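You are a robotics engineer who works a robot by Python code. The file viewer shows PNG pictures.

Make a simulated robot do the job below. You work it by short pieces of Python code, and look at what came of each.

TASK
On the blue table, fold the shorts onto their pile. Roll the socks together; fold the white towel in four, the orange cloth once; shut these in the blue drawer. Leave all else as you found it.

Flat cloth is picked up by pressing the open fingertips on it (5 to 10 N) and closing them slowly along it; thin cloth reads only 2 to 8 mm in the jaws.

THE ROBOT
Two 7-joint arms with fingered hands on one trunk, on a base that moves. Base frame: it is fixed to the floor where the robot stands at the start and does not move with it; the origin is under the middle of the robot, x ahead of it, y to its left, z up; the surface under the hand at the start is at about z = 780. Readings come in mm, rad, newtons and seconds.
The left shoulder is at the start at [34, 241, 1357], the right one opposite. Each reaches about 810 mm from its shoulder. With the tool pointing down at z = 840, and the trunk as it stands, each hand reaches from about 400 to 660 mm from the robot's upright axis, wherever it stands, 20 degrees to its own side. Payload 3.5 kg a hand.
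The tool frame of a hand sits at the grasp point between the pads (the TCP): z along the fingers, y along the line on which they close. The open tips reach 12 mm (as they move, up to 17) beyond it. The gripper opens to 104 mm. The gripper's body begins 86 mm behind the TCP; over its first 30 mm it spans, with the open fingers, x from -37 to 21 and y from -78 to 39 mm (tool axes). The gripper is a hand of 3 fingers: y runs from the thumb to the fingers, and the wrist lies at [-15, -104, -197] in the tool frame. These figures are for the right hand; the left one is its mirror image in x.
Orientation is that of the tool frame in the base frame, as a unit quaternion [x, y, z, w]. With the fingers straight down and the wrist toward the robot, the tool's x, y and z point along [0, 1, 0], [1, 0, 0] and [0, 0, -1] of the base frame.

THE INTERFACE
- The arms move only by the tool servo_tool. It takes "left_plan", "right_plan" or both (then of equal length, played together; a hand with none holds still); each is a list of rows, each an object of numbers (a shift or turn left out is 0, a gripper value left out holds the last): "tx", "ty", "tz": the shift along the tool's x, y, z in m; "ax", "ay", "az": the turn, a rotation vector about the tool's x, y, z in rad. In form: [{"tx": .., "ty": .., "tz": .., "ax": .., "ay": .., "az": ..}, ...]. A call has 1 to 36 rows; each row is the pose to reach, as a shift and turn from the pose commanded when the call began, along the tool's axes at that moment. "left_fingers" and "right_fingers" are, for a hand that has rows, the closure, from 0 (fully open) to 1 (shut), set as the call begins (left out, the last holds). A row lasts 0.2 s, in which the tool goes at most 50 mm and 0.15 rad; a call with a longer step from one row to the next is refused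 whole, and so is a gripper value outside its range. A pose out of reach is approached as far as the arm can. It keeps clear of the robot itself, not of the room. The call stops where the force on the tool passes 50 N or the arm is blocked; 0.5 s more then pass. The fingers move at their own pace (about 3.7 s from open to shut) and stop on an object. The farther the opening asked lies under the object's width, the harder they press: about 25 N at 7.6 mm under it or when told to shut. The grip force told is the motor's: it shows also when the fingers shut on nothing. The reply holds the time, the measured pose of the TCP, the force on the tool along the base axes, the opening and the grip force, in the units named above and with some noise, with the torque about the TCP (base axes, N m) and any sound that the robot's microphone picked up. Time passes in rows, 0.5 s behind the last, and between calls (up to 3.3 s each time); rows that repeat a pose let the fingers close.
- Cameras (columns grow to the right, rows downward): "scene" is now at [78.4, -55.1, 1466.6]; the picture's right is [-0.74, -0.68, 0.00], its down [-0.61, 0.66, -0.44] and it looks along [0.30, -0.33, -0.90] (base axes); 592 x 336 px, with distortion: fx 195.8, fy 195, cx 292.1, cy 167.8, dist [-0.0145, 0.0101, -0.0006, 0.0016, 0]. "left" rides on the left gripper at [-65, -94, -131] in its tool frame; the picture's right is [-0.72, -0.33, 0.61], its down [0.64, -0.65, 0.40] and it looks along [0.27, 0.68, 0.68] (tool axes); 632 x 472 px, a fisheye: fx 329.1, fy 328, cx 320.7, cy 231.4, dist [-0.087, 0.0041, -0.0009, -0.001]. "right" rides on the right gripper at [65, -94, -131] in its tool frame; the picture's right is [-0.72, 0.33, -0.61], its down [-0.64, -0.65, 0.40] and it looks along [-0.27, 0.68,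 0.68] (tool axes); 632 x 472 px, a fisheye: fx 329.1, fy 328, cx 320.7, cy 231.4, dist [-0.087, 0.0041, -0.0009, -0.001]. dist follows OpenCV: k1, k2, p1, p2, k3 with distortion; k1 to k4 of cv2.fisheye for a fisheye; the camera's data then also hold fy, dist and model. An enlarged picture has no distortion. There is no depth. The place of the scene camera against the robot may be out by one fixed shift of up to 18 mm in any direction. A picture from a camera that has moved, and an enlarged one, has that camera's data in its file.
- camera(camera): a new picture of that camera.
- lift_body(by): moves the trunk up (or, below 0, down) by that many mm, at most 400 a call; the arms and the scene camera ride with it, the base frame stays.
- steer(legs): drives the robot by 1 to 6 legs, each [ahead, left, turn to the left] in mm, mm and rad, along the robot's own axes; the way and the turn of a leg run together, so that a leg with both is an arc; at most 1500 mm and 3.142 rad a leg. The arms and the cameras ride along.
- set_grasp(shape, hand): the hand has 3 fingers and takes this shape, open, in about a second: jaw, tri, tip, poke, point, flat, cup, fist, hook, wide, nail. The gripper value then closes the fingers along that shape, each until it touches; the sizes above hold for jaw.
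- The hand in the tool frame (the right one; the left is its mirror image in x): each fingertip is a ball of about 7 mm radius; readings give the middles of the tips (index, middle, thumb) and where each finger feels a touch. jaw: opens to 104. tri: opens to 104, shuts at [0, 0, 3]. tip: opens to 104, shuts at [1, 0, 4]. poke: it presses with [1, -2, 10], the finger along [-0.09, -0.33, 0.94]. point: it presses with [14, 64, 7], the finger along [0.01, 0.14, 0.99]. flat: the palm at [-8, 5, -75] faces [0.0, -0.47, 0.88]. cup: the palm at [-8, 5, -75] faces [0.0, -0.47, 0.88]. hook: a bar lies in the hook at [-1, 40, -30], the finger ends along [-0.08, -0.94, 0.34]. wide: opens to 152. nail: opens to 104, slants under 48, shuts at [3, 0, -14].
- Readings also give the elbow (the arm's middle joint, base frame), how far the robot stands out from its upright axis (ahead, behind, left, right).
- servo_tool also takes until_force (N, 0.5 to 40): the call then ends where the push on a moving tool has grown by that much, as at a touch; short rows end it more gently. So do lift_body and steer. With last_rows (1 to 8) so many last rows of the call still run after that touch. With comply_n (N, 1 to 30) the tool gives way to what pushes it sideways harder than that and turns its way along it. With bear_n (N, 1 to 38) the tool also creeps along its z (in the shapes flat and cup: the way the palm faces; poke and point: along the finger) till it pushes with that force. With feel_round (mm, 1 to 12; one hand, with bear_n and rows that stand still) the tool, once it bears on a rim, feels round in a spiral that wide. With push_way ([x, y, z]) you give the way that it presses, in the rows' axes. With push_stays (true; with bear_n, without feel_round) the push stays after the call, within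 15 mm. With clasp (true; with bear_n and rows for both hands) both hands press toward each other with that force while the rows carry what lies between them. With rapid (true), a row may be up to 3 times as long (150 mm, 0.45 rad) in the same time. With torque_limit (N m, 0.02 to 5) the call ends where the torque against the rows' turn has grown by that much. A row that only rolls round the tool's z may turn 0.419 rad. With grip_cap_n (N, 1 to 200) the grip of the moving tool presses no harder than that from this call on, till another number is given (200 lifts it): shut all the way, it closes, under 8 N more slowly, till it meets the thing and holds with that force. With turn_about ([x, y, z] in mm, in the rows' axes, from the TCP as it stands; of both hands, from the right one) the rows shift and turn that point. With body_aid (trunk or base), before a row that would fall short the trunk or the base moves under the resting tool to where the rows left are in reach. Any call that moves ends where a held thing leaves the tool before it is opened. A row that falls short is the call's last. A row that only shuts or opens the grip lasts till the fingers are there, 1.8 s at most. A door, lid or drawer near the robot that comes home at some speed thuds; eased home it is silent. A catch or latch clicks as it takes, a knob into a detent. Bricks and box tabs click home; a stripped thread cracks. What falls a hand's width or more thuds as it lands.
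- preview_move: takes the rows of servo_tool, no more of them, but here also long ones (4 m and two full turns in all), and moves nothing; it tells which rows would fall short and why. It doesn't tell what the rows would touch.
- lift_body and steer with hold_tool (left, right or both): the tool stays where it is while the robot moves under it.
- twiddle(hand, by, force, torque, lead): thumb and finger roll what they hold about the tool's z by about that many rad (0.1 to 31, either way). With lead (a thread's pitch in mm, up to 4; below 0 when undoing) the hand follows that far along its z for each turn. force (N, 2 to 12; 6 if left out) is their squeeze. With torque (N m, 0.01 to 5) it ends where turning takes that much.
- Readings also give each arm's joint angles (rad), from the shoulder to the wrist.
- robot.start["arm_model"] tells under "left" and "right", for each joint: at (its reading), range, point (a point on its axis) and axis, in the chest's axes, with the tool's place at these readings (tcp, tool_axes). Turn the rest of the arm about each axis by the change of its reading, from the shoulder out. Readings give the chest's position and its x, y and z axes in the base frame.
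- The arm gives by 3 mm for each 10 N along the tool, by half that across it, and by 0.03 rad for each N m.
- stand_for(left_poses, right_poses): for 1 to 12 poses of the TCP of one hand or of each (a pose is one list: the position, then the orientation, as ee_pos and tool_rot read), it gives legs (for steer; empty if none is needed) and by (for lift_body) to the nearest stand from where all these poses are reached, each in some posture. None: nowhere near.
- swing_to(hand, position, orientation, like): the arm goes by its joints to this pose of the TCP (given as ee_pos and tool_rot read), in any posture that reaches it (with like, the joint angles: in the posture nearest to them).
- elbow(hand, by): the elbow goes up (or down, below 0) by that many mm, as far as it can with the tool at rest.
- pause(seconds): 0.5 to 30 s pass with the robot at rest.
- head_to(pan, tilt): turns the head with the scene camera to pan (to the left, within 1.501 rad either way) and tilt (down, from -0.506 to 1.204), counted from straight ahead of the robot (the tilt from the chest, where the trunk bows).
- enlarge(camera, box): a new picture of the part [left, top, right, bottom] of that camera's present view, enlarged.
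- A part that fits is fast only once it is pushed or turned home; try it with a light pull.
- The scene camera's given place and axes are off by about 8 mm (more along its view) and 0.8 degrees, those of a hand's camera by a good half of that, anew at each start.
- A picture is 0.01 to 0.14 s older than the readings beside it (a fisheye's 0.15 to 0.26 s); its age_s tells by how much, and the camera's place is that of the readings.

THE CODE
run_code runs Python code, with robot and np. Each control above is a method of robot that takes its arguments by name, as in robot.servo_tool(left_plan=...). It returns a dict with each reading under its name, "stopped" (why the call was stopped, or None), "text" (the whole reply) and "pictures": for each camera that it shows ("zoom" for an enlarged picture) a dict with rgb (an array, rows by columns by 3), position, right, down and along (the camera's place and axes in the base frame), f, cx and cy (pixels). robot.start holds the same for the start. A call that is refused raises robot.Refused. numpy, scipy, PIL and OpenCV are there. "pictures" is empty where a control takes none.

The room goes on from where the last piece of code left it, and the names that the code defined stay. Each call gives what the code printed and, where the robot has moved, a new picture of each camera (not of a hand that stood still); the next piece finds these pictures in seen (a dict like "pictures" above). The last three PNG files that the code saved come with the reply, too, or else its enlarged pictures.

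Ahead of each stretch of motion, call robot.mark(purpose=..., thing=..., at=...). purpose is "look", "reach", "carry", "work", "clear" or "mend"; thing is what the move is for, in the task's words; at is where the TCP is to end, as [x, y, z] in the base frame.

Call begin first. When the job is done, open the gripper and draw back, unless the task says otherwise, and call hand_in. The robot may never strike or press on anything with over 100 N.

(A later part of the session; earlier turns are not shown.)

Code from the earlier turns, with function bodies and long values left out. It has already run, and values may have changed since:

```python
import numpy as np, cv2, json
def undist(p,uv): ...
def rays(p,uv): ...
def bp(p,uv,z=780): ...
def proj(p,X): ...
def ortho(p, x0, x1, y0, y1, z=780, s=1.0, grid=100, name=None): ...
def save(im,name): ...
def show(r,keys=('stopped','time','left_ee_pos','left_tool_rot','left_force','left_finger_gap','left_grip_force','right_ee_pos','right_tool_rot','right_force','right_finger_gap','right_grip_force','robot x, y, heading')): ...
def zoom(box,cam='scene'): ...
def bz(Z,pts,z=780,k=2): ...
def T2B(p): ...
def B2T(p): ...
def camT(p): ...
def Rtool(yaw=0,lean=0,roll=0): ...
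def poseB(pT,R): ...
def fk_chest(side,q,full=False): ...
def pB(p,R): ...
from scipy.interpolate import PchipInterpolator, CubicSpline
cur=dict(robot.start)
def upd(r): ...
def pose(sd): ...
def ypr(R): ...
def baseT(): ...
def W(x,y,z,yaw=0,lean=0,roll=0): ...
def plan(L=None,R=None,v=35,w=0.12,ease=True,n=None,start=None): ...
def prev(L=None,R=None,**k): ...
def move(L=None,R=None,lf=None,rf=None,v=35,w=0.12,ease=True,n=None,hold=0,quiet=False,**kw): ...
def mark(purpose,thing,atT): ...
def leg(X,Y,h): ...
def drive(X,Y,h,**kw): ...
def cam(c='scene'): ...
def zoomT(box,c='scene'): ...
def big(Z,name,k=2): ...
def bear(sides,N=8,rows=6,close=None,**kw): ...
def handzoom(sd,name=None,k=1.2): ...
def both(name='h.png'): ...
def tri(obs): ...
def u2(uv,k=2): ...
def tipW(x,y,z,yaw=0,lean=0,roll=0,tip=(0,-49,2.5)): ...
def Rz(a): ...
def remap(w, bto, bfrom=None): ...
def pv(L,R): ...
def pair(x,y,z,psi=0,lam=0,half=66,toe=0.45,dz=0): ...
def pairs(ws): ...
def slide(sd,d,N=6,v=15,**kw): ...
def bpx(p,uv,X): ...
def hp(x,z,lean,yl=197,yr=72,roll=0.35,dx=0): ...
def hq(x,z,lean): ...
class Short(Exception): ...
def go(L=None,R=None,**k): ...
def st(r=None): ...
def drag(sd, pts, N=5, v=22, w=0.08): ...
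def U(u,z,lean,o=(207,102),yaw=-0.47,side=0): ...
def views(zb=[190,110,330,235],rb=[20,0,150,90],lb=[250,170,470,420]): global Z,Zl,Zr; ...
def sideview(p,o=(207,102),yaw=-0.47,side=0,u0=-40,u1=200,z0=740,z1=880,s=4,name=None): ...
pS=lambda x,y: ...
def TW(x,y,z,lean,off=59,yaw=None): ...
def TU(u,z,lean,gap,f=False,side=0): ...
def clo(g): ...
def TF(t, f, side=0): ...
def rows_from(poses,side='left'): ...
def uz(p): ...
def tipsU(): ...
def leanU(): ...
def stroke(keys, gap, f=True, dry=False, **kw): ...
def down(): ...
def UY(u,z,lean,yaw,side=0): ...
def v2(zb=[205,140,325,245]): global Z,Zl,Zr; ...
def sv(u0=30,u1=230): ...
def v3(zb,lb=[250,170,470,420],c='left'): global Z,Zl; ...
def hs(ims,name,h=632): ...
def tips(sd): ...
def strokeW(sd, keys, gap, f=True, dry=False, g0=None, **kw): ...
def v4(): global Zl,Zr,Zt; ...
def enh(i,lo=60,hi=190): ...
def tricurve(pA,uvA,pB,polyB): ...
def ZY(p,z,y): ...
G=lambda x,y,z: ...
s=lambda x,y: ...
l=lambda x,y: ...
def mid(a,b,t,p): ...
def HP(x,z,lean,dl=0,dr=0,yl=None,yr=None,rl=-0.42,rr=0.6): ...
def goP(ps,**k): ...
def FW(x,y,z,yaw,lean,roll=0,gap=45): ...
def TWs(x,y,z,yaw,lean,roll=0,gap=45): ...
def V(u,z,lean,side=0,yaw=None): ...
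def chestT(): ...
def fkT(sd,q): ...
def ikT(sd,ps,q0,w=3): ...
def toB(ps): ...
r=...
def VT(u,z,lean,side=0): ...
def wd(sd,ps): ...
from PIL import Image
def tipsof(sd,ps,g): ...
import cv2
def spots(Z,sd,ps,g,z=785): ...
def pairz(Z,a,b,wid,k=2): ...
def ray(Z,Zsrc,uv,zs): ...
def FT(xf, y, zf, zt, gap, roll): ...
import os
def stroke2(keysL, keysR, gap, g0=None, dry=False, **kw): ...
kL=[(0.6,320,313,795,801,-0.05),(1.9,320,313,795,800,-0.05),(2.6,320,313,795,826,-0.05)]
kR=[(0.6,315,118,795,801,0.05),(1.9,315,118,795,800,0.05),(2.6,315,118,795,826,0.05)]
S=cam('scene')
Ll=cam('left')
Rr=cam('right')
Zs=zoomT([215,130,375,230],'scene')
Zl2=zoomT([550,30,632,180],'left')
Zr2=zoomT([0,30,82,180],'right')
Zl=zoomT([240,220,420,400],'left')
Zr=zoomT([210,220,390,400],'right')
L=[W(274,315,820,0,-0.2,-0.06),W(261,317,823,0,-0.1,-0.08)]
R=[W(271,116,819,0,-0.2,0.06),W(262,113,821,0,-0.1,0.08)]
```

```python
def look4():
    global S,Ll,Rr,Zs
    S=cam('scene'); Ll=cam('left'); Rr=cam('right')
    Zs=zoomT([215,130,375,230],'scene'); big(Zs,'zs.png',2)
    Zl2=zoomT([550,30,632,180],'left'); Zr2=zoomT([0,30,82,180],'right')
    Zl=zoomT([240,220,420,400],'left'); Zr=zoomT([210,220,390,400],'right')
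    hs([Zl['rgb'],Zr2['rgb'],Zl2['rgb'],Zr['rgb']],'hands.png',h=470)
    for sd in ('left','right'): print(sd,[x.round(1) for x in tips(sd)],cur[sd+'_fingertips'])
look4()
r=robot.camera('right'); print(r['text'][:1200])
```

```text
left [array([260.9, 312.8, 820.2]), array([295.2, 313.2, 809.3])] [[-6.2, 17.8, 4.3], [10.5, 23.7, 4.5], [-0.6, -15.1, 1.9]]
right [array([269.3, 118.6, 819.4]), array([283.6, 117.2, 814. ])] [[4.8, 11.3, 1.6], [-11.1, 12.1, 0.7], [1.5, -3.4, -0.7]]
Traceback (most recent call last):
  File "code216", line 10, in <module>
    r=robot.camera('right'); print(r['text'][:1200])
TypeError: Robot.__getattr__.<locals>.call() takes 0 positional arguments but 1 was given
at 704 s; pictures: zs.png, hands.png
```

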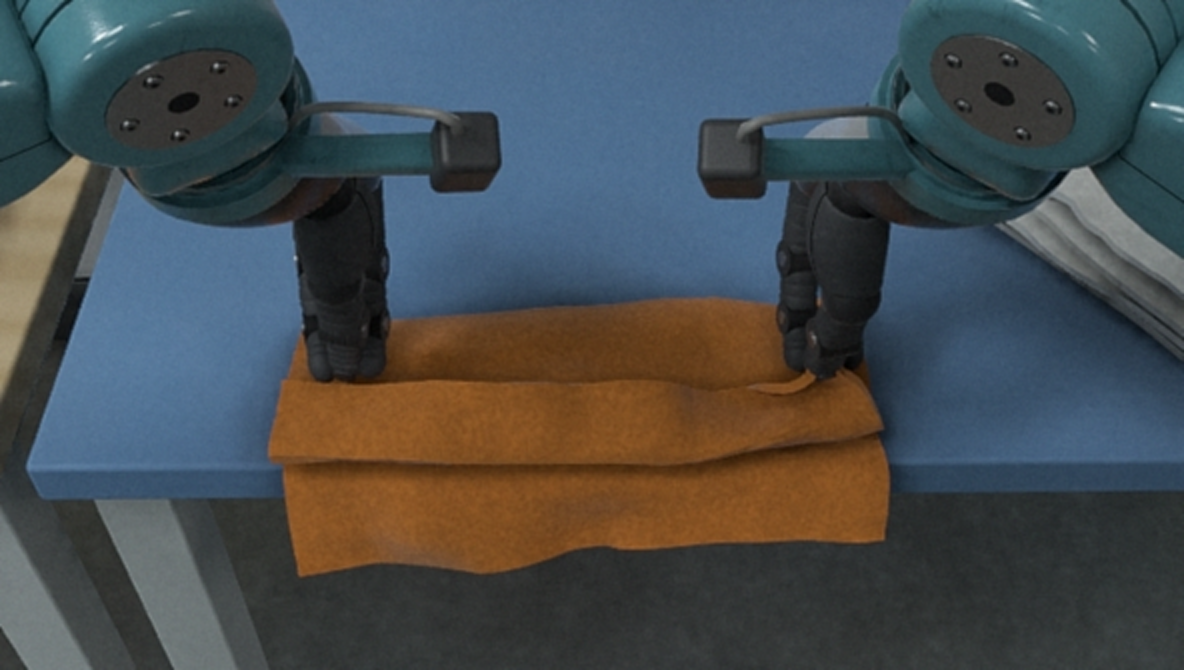

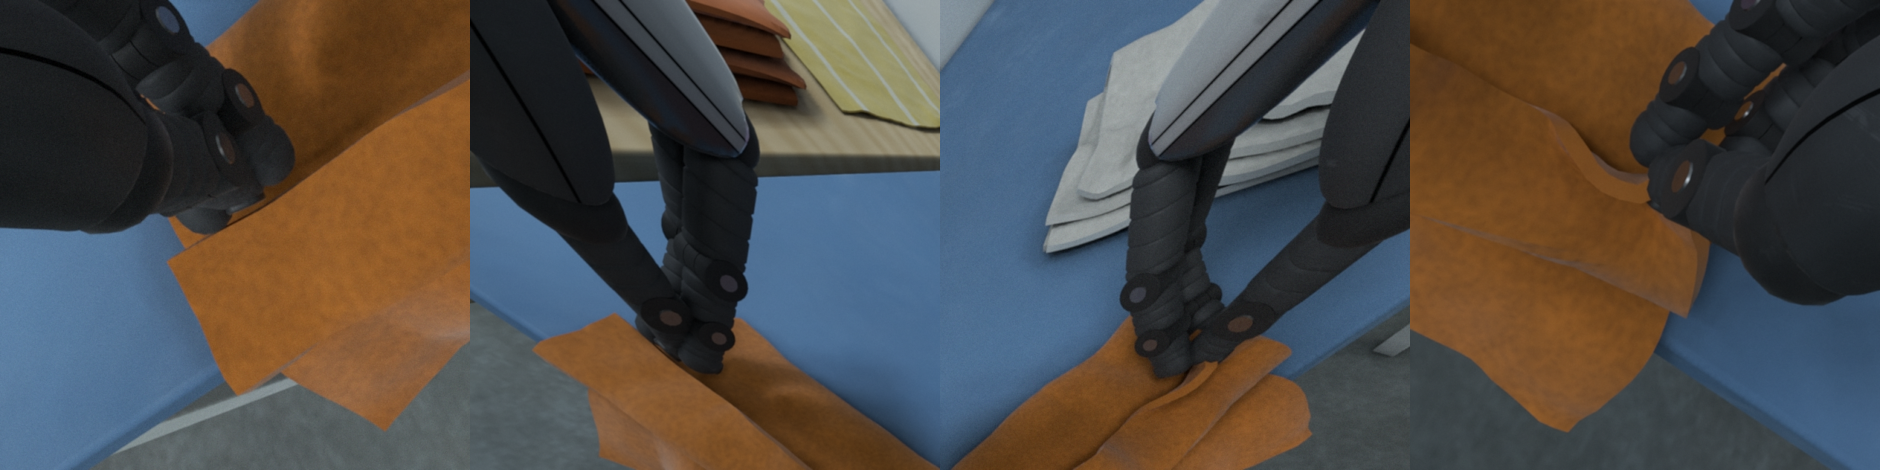

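```python
r=robot.camera(camera='right'); print([k for k in r.keys()]); print(r['text'][:1500])
k=632/470
Zl=zoomT([240,220,420,400],'left'); Zr=zoomT([210,220,390,400],'right');Zl2=zoomT([550,30,632,180],'left'); Zr2=zoomT([0,30,82,180],'right')
print('L hem corner',tri([(Zl,(169*k,261*k)),(Zr2,((614-470)*k,315*k))]), tri([(Zl,(169*k,261*k)),(Zs,(284/2,379/2))]))
print('L roll',tri([(Zl,(236*k,392*k)),(Zr2,((534-470)*k,349*k))]))
print('L bottom corner',tri([(Zl,(388*k,430*k)),(Zr2,((601-470)*k,456*k))]))
print('R roll',tri([(Zr,((1688-1410)*k,316*k)),(Zl2,((1290-940)*k,350*k))]))
print('R bottom corner',tri([(Zr,((1568-1410)*k,431*k)),(Zl2,((1310-940)*k,434*k))]))
hs([Zl2['rgb'],Zr['rgb']],'hands.png',h=900)
```

```text
['stopped', 'text', 'taken', 'pictures']
taken
L hem corner (array([262. , 333.4, 824.6]), [2.0, 2.0]) (array([264.7, 334.5, 821.1]), [1.0, 1.0])
L roll (array([232.9, 337.1, 816. ]), [1.9, 1.9])
L bottom corner (array([211.5, 330.5, 761.4]), [1.6, 1.6])
R roll (array([246.3,  97.6, 813.3]), [0.3, 0.3])
R bottom corner (array([214. ,  94.9, 774.9]), [0.1, 0.1])
at 707 s; pictures: hands.png
```

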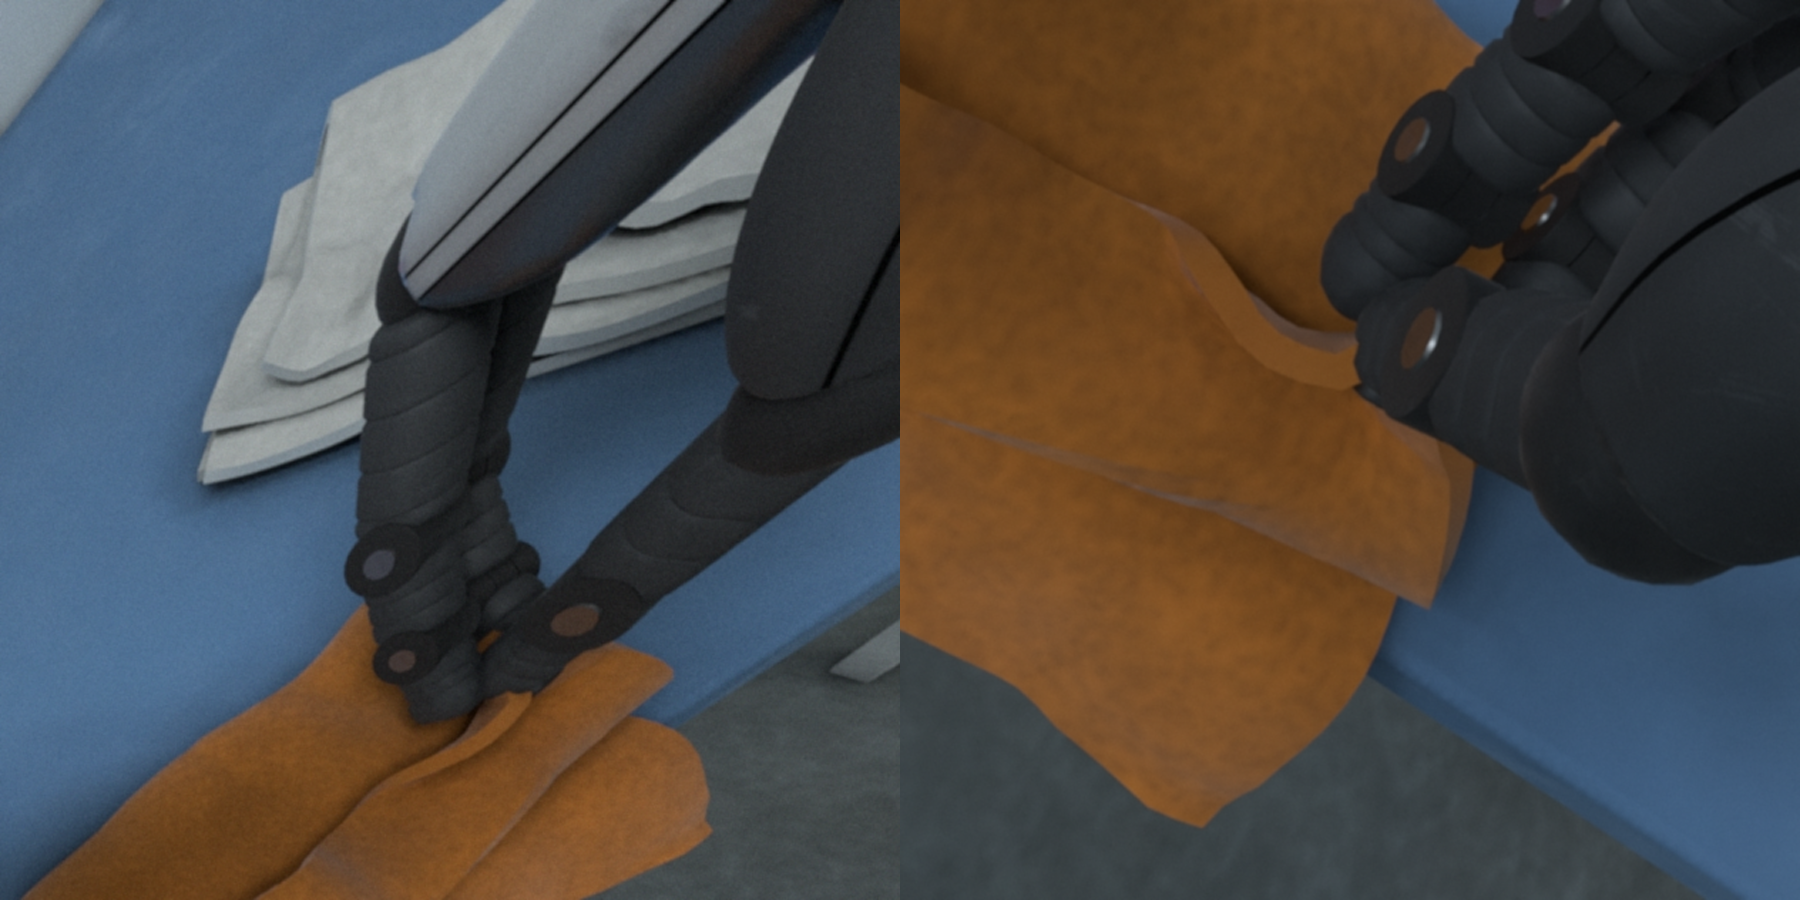

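```python
print(robot.start['arm_model']['right']['joints'] if 'joints' in robot.start['arm_model']['right'] else robot.start['arm_model']['right'].keys())
mark('mend','orange cloth',(252,312,815))
def timed(keysL,keysR,**kw):
    # keys: (t,x,y,z,yaw,lean,roll) of the TCP
    pl={}
    for sd,keys in (('left',keysL),('right',keysR)):
        if keys is None: continue
        p,Rm=pose(sd)
        K=np.array([[0,*p,*ypr(Rm)]]+[list(k) for k in keys],float)
        tt=np.arange(1,int(round(K[-1,0]/0.2))+1)*0.2; tt[-1]=K[-1,0]
        Q=PchipInterpolator(K[:,0],K[:,1:])(tt)
        pl[sd+'_plan']=rows_from([W(*q) for q in Q],sd)
    t=robot.preview_move(**pl)['text']
    if 'every row' not in t: raise Short(t)
    if kw.pop('dry',False): return
    r=upd(robot.servo_tool(**pl,**kw)); st(r)
    for sd in ('left','right'): print(sd,[x.round(1) for x in tips(sd)])
    return r
kL=[(0.6,283,313,838,0,-0.22,-0.06),(1.4,270,312,844,0,-0.19,-0.06),(2.2,255,312,838,0,-0.16,-0.05),(2.8,251,312,818,0,-0.15,-0.05)]
kR=[(0.6,279,118,834,0,-0.22,0.06),(1.4,273,120,844,0,-0.19,0.06),(2.2,264,121,838,0,-0.16,0.05),(2.8,261,121,818,0,-0.15,0.05)]
timed(kL,kR,left_fingers=clo(54),right_fingers=clo(54))
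look4()
```

```text
dict_keys(['at', 'range', 'point', 'axis', 'slides', 'tcp', 'tool_axes'])
l [251.5 311.6 818.1] ypr [-0.   -0.15 -0.05] F [-0.7 -0.4  0.3] gap 53.6 grip 0.0 elb [ 66. 591. 992.] | r [260.8 121.1 817.9] ypr [-0.   -0.16  0.05] F [1.3 0.5 0. ] gap 53.6 grip 0.0 elb [  43. -127.  942.]
   base [-283.81  222.97   -0.01] chest z 1109.3 t 711.0
left [array([216.7, 311.1, 819.5]), array([284.3, 311.4, 809.5])]
right [array([224.2, 121.6, 820.6]), array([293.8, 121.2, 809.1])]
left [array([216.7, 311.1, 819.5]), array([284.3, 311.4, 809.5])] [[-5.4, 33.3, 4.0], [11.9, 34.1, 3.2], [-0.3, -34.6, 3.8]]
right [array([224.2, 121.6, 820.6]), array([293.8, 121.2, 809.1])] [[6.1, 34.0, 3.2], [-10.4, 34.1, 3.9], [0.3, -36.5, 3.0]]
at 711 s; pictures: scene, right, left, zs.png, hands.png
```

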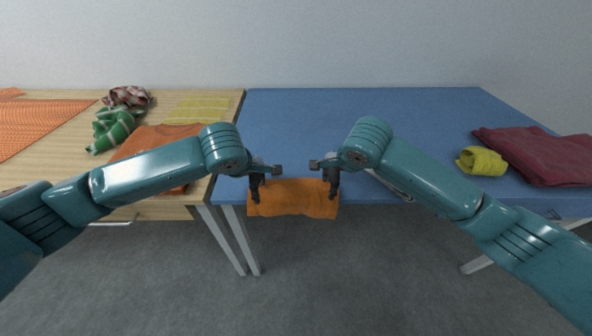

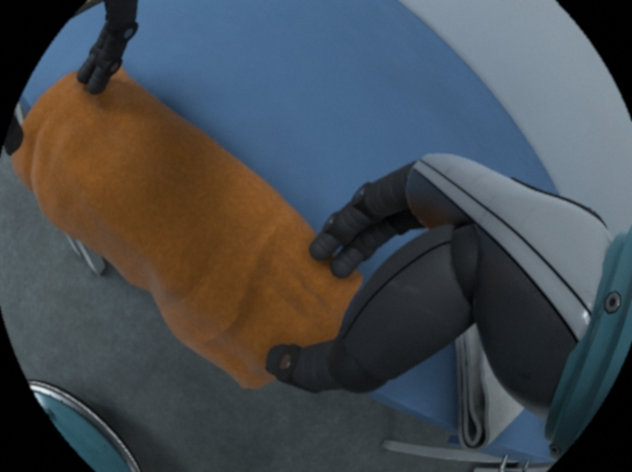

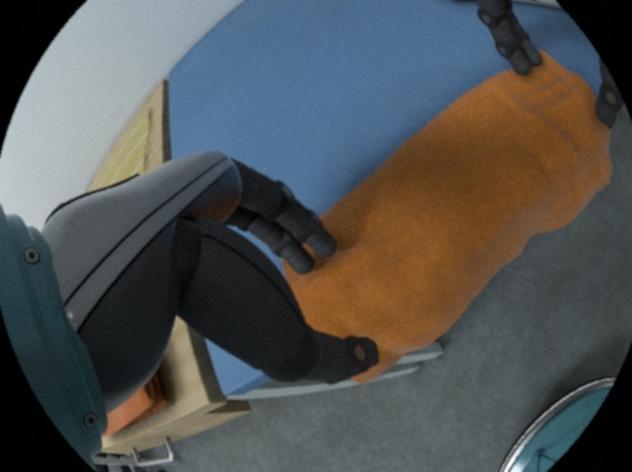

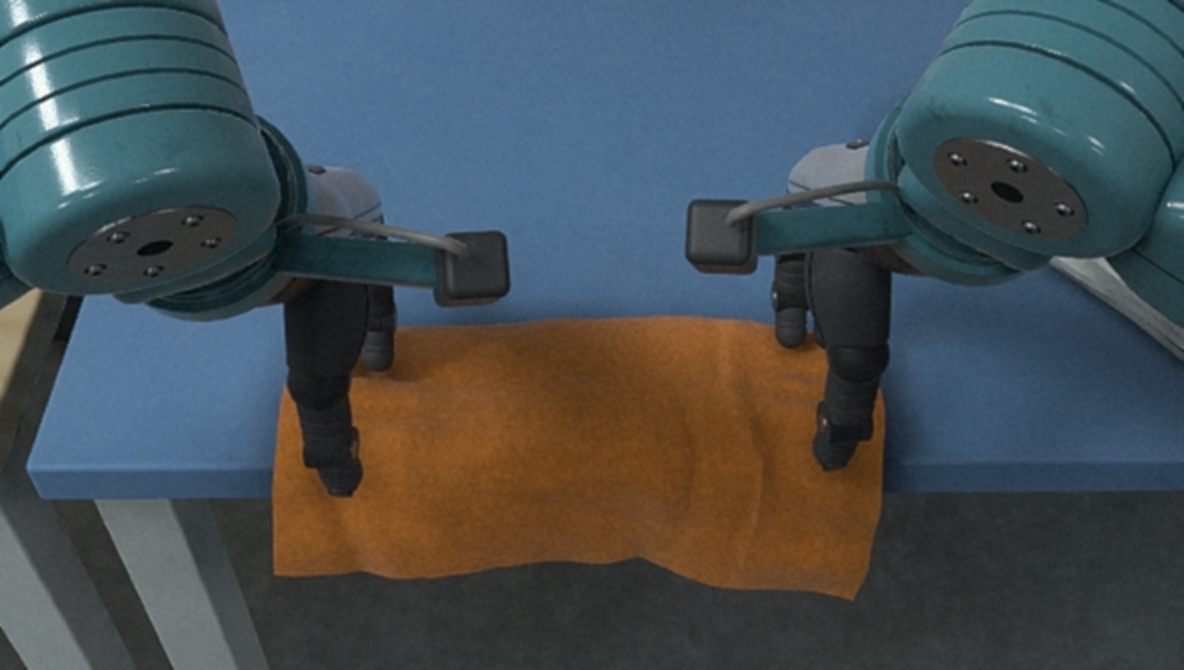

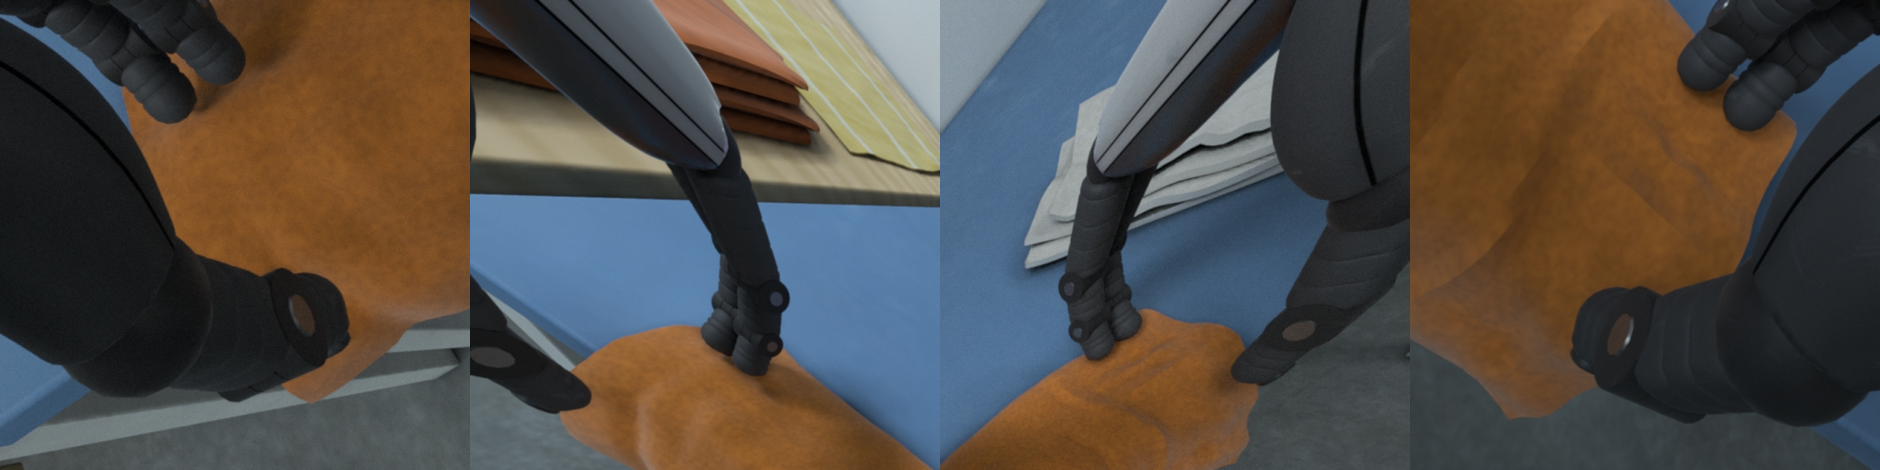

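```python
a=ortho(Zs,160,360,60,370,z=790,s=3,grid=20,name='ortho.png')
print(pairz(Zs,(274,575),(854,600),255))
Zl3=zoomT([300,340,420,420],'left'); Zr3=zoomT([200,340,320,420],'right')
Zl4=zoomT([560,130,632,230],'left'); Zr4=zoomT([0,110,72,220],'right')
hs([Zl3['rgb'],Zr4['rgb'],Zl4['rgb'],Zr3['rgb']],'hands.png',h=470)
Za=zoomT([240,195,270,222],'scene'); Zb=zoomT([320,195,350,225],'scene')
hs([Za['rgb'],Zb['rgb']],'zs.png',h=500)
a=ortho(Ll,230,340,250,360,z=797,s=4,grid=10,name='ol.png'); A=np.array(Image.open('ol.png'))
b=ortho(Rr,230,340,70,250,z=797,s=4,grid=10,name='ol.png'); B=np.array(Image.open('ol.png'))
os.remove('ol.png')
O=np.array(Image.open('ortho.png')); 
hs([O,A,B],'ortho.png',h=440)
```

```text
(array([221., 345., 740.]), array([205.,  95., 740.]))
at 711 s; pictures: hands.png, zs.png, ortho.png
```

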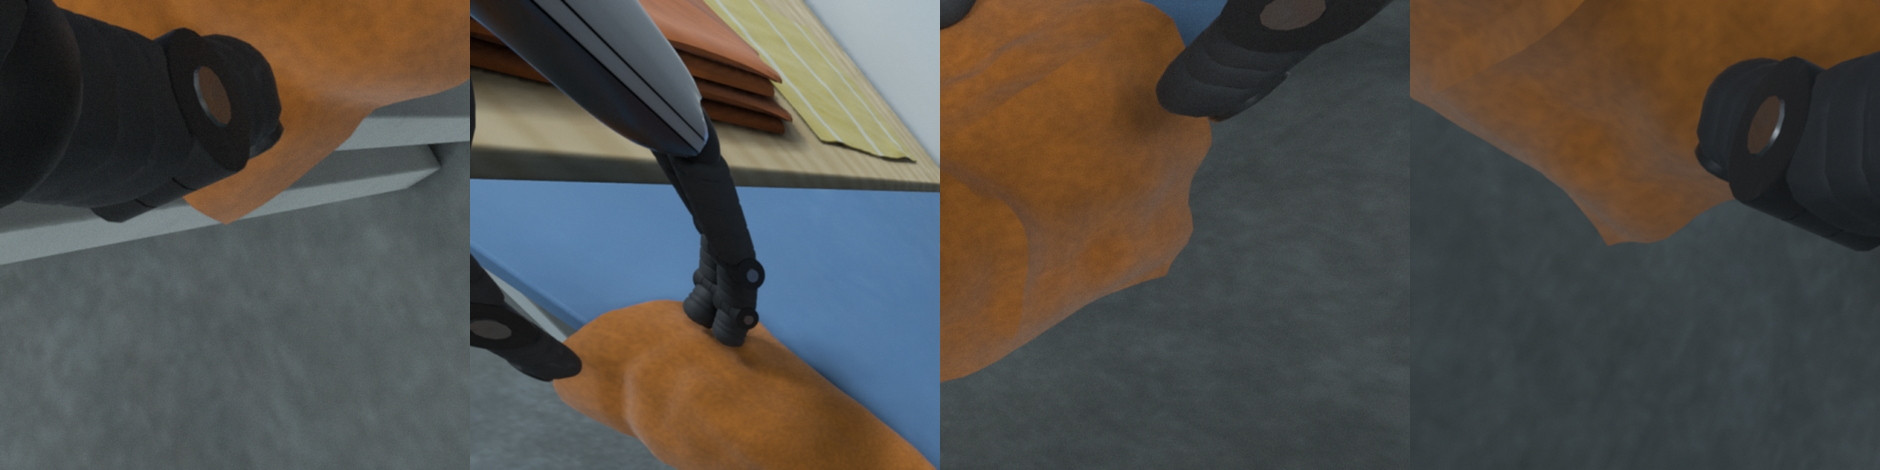

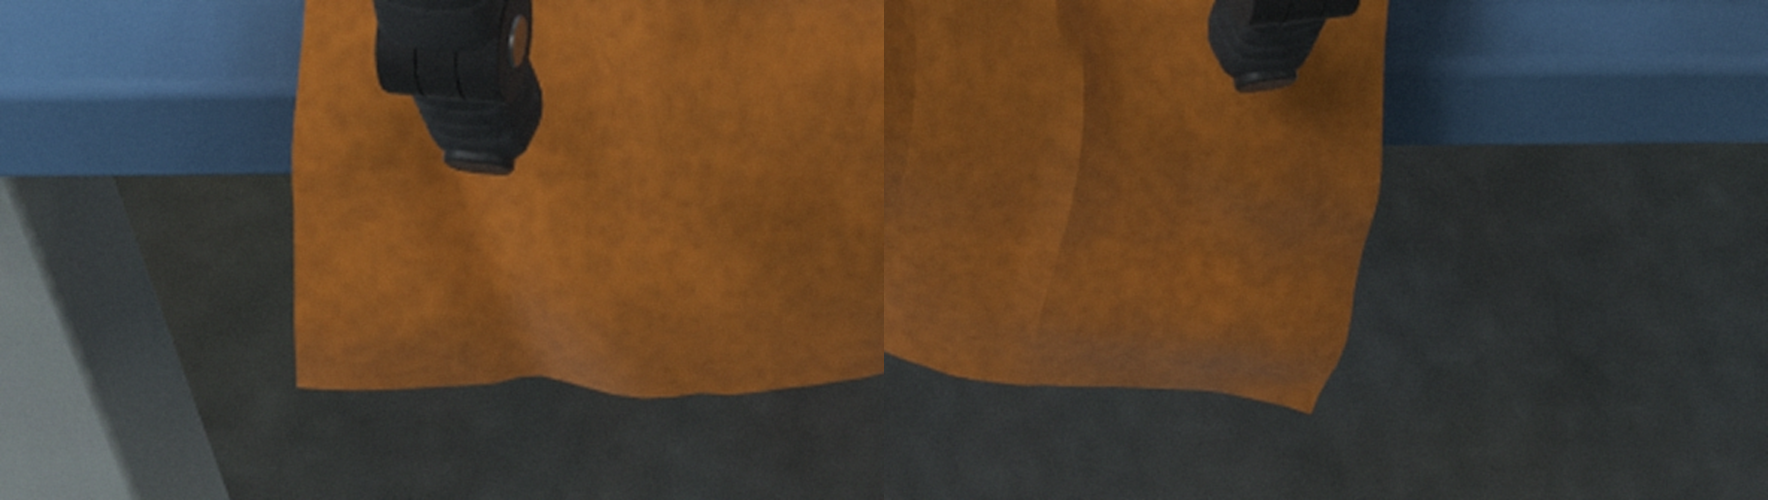

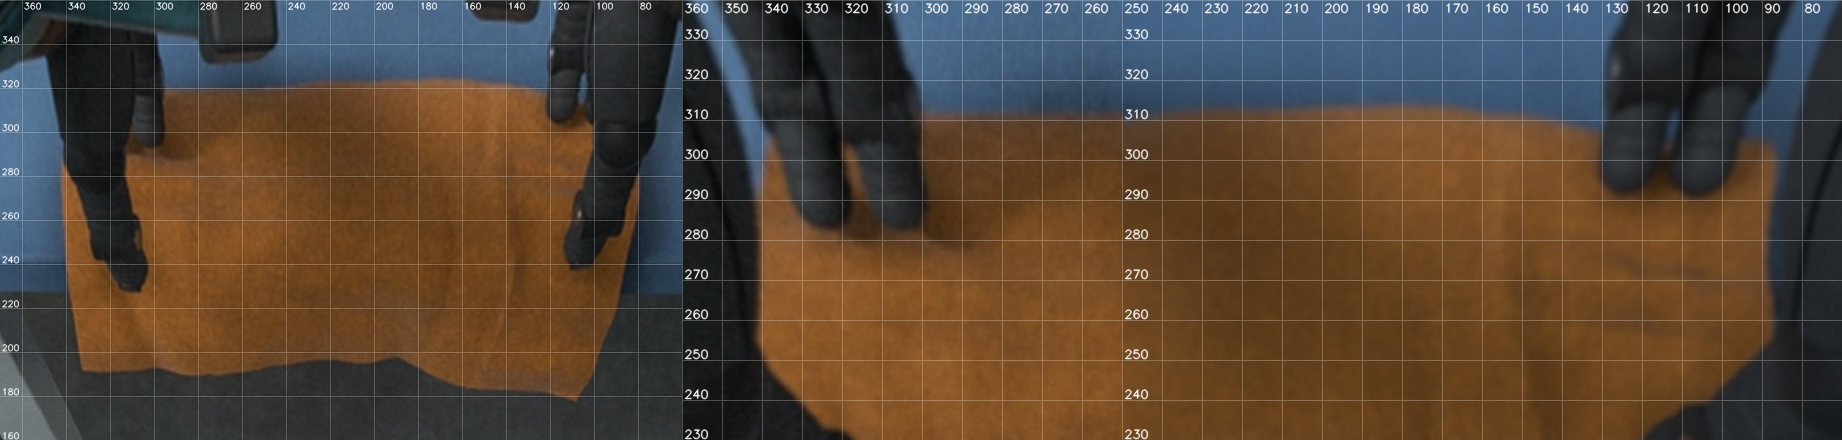

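```python
k=632/470; kk=335/500
print('R top corner',tri([(Zr3,(197*k,245*k)),(Zl4,(226*k,275*k))]),tri([(Zr3,(197*k,245*k)),(Zb,((1312-884)*kk,414*kk))]),tri([(Zl4,(226*k,275*k)),(Zb,((1312-884)*kk,414*kk))]))
print('L top corner',tri([(Zl3,(224*k,223*k)),(Za,(297*kk,387*kk))]))
print(robot.start['arm_model']['right']['range'])
q=np.array(cur['right_joint angles']); print(q)
for ps in [W(240,115,845,0,0.2,0.15),W(180,110,830,0,0.7,0.2),W(170,110,775,0,1.15,0.15),W(230,110,766,0,1.25,0.12),W(188,110,798,0,1.2,0.12),W(240,110,850,0,0.9,0.2),W(215,110,805,0,1.15,0.2)]:
    out=ikT('right',ps,q); print(out, wd('right',ps)); q=np.array(out[0])
```

```text
R top corner (array([203. , 105.4, 744.9]), [0.1, 0.1]) (array([204.2,  99.5, 739.5]), [3.9, 3.9]) (array([205.7,  96.4, 735.2]), [2.5, 2.5])
L top corner (array([207.3, 339.9, 764.7]), [1.4, 1.4])
[[-1.15192, 2.96706], [-0.40143, 2.56563], [-2.56563, 2.56563], [0.03491, 2.51327], [-2.86234, 2.86234], [-2.00713, 2.00713], [-3.00197, 3.00197]]
[ 1.124  0.431 -0.974  1.819  0.611 -1.648  1.014]
(array([ 0.95470314,  0.59906529, -0.97715814,  2.19447379,  0.27991597, -1.50697011,  1.17138418]), np.float64(0.04699507058816134)) 318
(array([ 0.59779118,  0.7759475 , -1.22483154,  2.38329662, -0.67992384, -1.24563413,  1.49360868]), np.float64(0.12026837136917114)) 272
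(array([ 0.55350394,  0.67120308, -1.50947704,  1.90431074, -1.49585738, -1.3549992 ,  2.00057693]), np.float64(0.10514674746734697)) 387
(array([ 0.64269793,  0.56311064, -1.47759364,  1.64310799, -1.53075619, -1.33913166,  2.13731212]), np.float64(0.029113355063585457)) 441
(array([ 0.59331945,  0.65782155, -1.48827905,  1.91626444, -1.48461201, -1.36229231,  1.95474281]), np.float64(0.029614370980895807)) 384
(array([ 0.83366636,  0.7693497 , -1.38812459,  2.19511058, -0.83054231, -1.1996667 ,  1.71648679]), np.float64(0.08224797135503208)) 319
(array([ 0.73585888,  0.70671029, -1.55083045,  1.93558132, -1.35354582, -1.29790478,  2.03021808]), np.float64(0.06805068311259783)) 380
at 711 s; pictures: none, as the robot has not moved
```

```python
mark('mend','orange cloth',(205,116,772))
PR=TWs(188,116,727,0,1.25,0.1,84); print(PR[0], tipsof('right',PR,84))
kL=[(0.8,251,312,803,0,-0.15,-0.05),(3.6,251,312,803,0,-0.15,-0.05)]
kR=[(0.6,252,120,838,0,0.0,0.08),(1.4,205,118,846,0,0.45,0.14),(2.4,168,117,810,0,1.0,0.14),(3.0,178,116,778,0,1.2,0.11),(3.6,*PR[0],0,1.25,0.1)]
timed(kL,kR,right_fingers=clo(84))
S=cam('scene'); Ll=cam('left'); Rr=cam('right')
Zs=zoomT([215,130,375,230],'scene'); big(Zs,'zs.png',2)
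Zr=zoomT([130,230,370,470],'right'); Zl=zoomT([500,60,632,300],'left')
hs([Zl['rgb'],Zr['rgb']],'hands.png',h=800)
```

```text
[201.21648792 115.74043312 774.98027795] [array([219.4, 122.1, 820.6]), array([221.5, 105.2, 819.9]), array([188., 116., 727.]), array([ 41.7, 167.3, 728.9])]
l [250.9 312.3 803.6] ypr [-0.   -0.15 -0.05] F [-0.6 -0.2  2.8] gap 54.0 grip 0.0 elb [ 62. 592. 985.] | r [202.  115.8 774.4] ypr [0.01 1.25 0.1 ] F [-0.1  0.4  2.8] gap 82.1 grip 0.0 elb [ -95. -161.  854.]
   base [-283.81  222.97   -0.01] chest z 1109.4 t 715.0
left [array([216.1, 311.9, 804.9]), array([284.1, 312.1, 795.3])]
right [array([189.1, 115.4, 725.7]), array([221.1, 116.3, 819.8])]
at 715 s; pictures: scene, right, left, zs.png, hands.png
```

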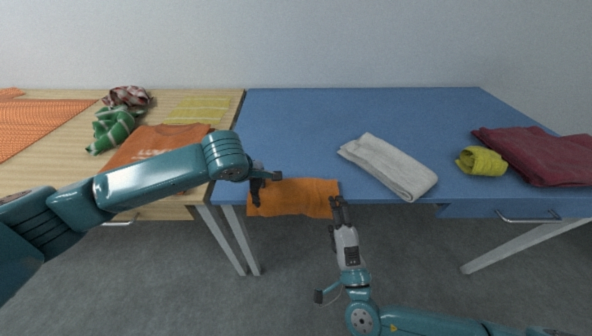

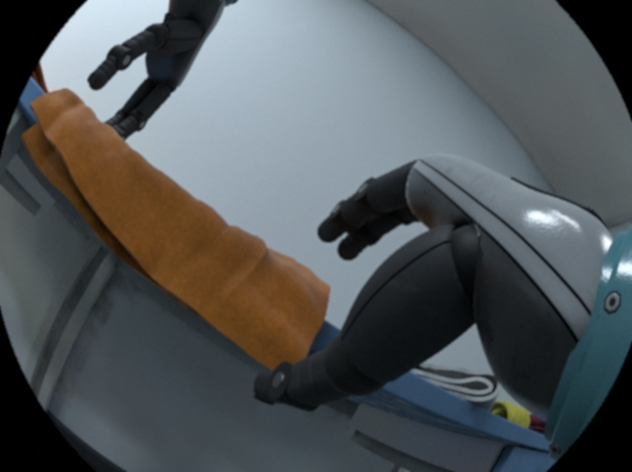

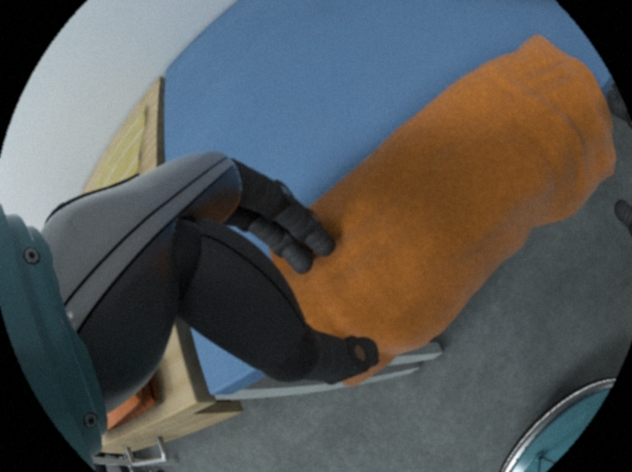

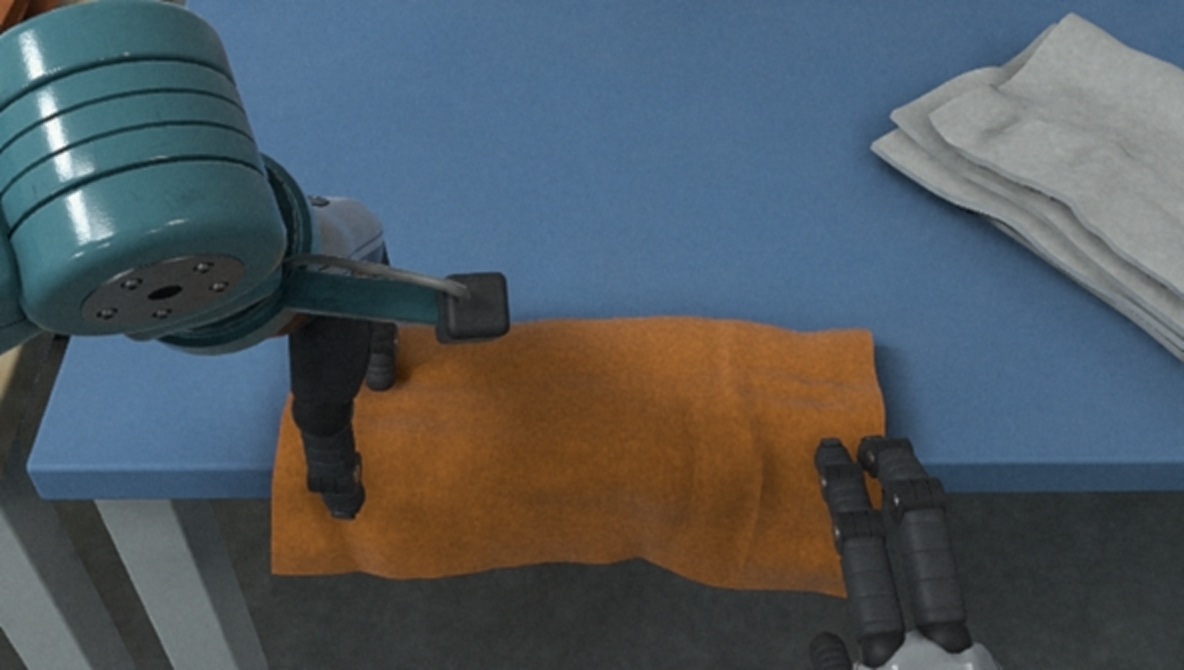

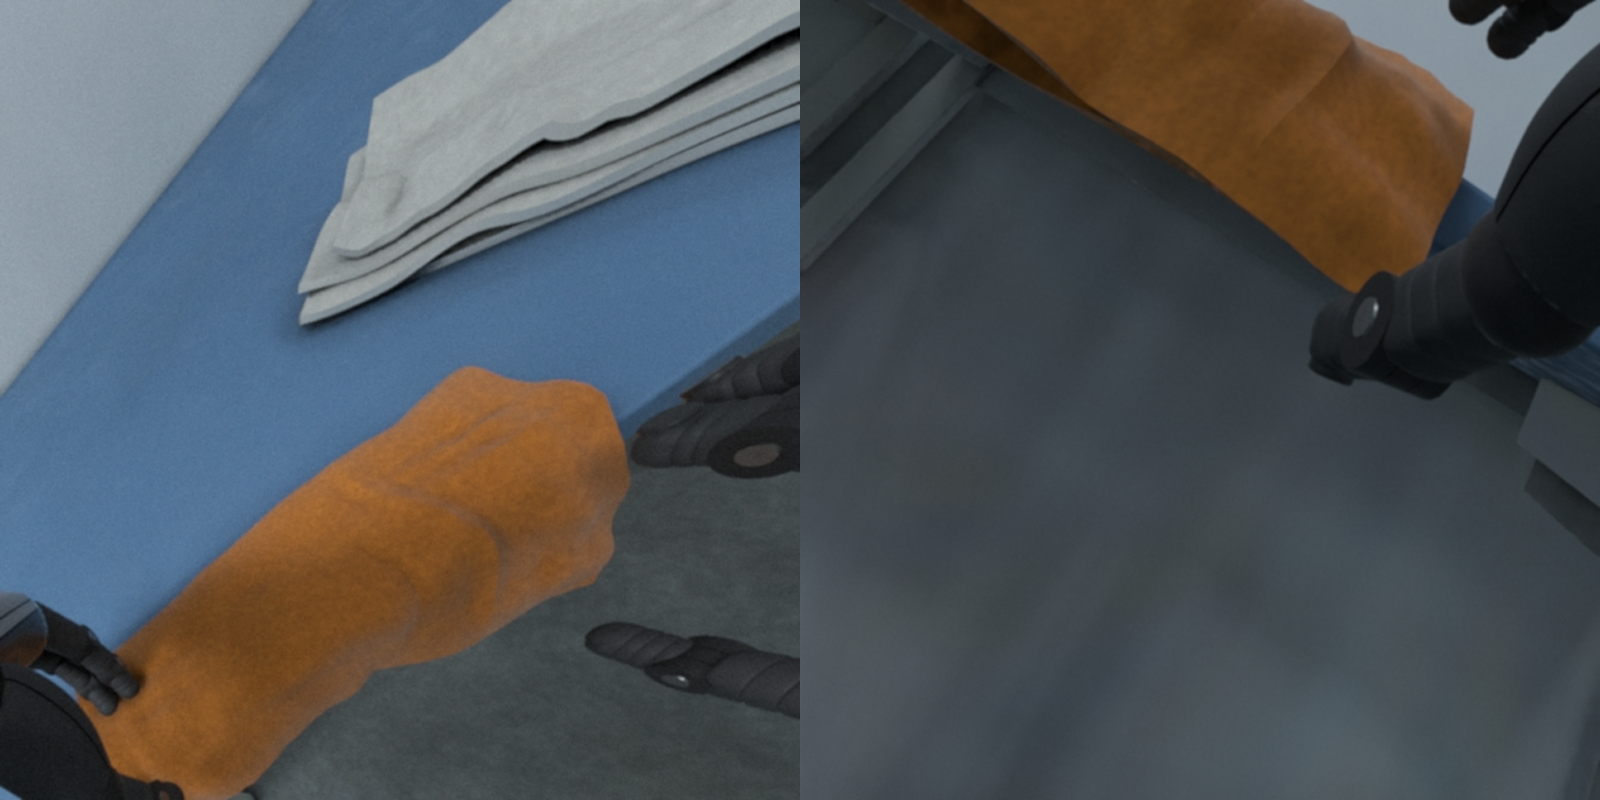

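```python
k=632/800
for uv in [(560,292),(500,250),(420,192),(300,118)]:
    print(uv,[bpx(Zr,(uv[0]*k,uv[1]*k),X).round().tolist() for X in (203,215)])
print('thumb',bpx(Zr,(535*k,340*k),189).round())
for uv in [(22,136),(31,104)]: print(bpx(Rr,uv,210).round(),bpx(Rr,uv,225).round())
Zr5=zoomT([10,80,170,300],'right'); big(Zr5,'zs.png',1)
```

```text
(560, 292) [[[203.0, 112.0, 728.0]], [[215.0, 108.0, 728.0]]]
(500, 250) [[[203.0, 130.0, 729.0]], [[215.0, 128.0, 729.0]]]
(420, 192) [[[203.0, 154.0, 730.0]], [[215.0, 153.0, 731.0]]]
(300, 118) [[[203.0, 184.0, 730.0]], [[215.0, 186.0, 730.0]]]
thumb [[189. 116. 718.]]
[[210. 332. 732.]] [[225. 346. 733.]]
[[210. 350. 751.]] [[225. 367. 753.]]
at 715 s; pictures: zs.png
```

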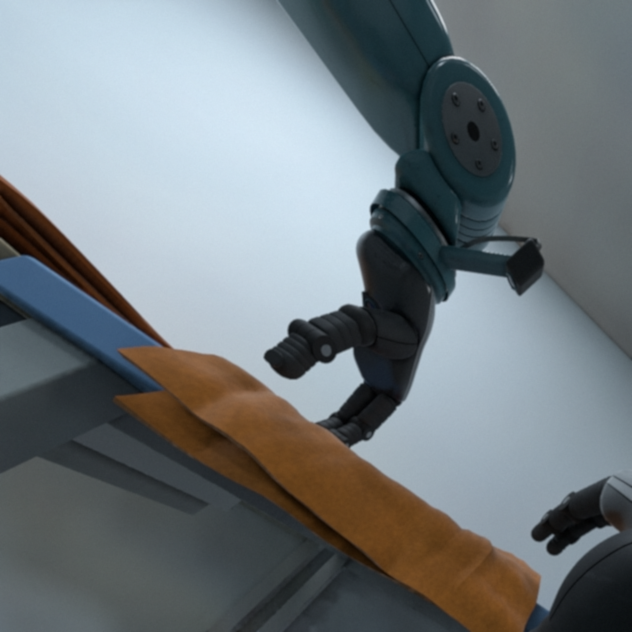

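```python
Za=zoomT([170,280,270,370],'right'); Zb=zoomT([250,270,350,385],'right')
def br(im,g=0.6): return (255*(im/255.)**g).astype(np.uint8)
hs([br(Za['rgb']),br(Zb['rgb'])],'zs.png',h=900)
# hem lines in the plane X=212
Z=zoomT([0,60,340,400],'right')
ys=np.arange(370,60,-1/3); zs=np.arange(820,700,-1/3)
Y,Zz=np.meshgrid(ys,zs); P=np.stack([np.full_like(Y,212),Y,Zz],-1).reshape(-1,3)
uv=np.array(proj(Rr,P)).reshape(Y.shape+(2,)).astype(np.float32)
im=cv2.remap(br(Rr['rgb']),uv[...,0],uv[...,1],cv2.INTER_CUBIC)
for z in range(700,821,20): cv2.line(im,(0,(820-z)*3),(im.shape[1],(820-z)*3),(255,255,255),1); cv2.putText(im,str(z),(0,(820-z)*3-2),0,0.4,(255,255,255),1)
for y in range(80,361,40): cv2.putText(im,str(y),((370-y)*3,12),0,0.4,(255,255,0),1)
Image.fromarray(im).resize((im.shape[1]*3//2,im.shape[0]*3//2)).save('front.png')
```

```text
at 715 s; pictures: zs.png, front.png
```

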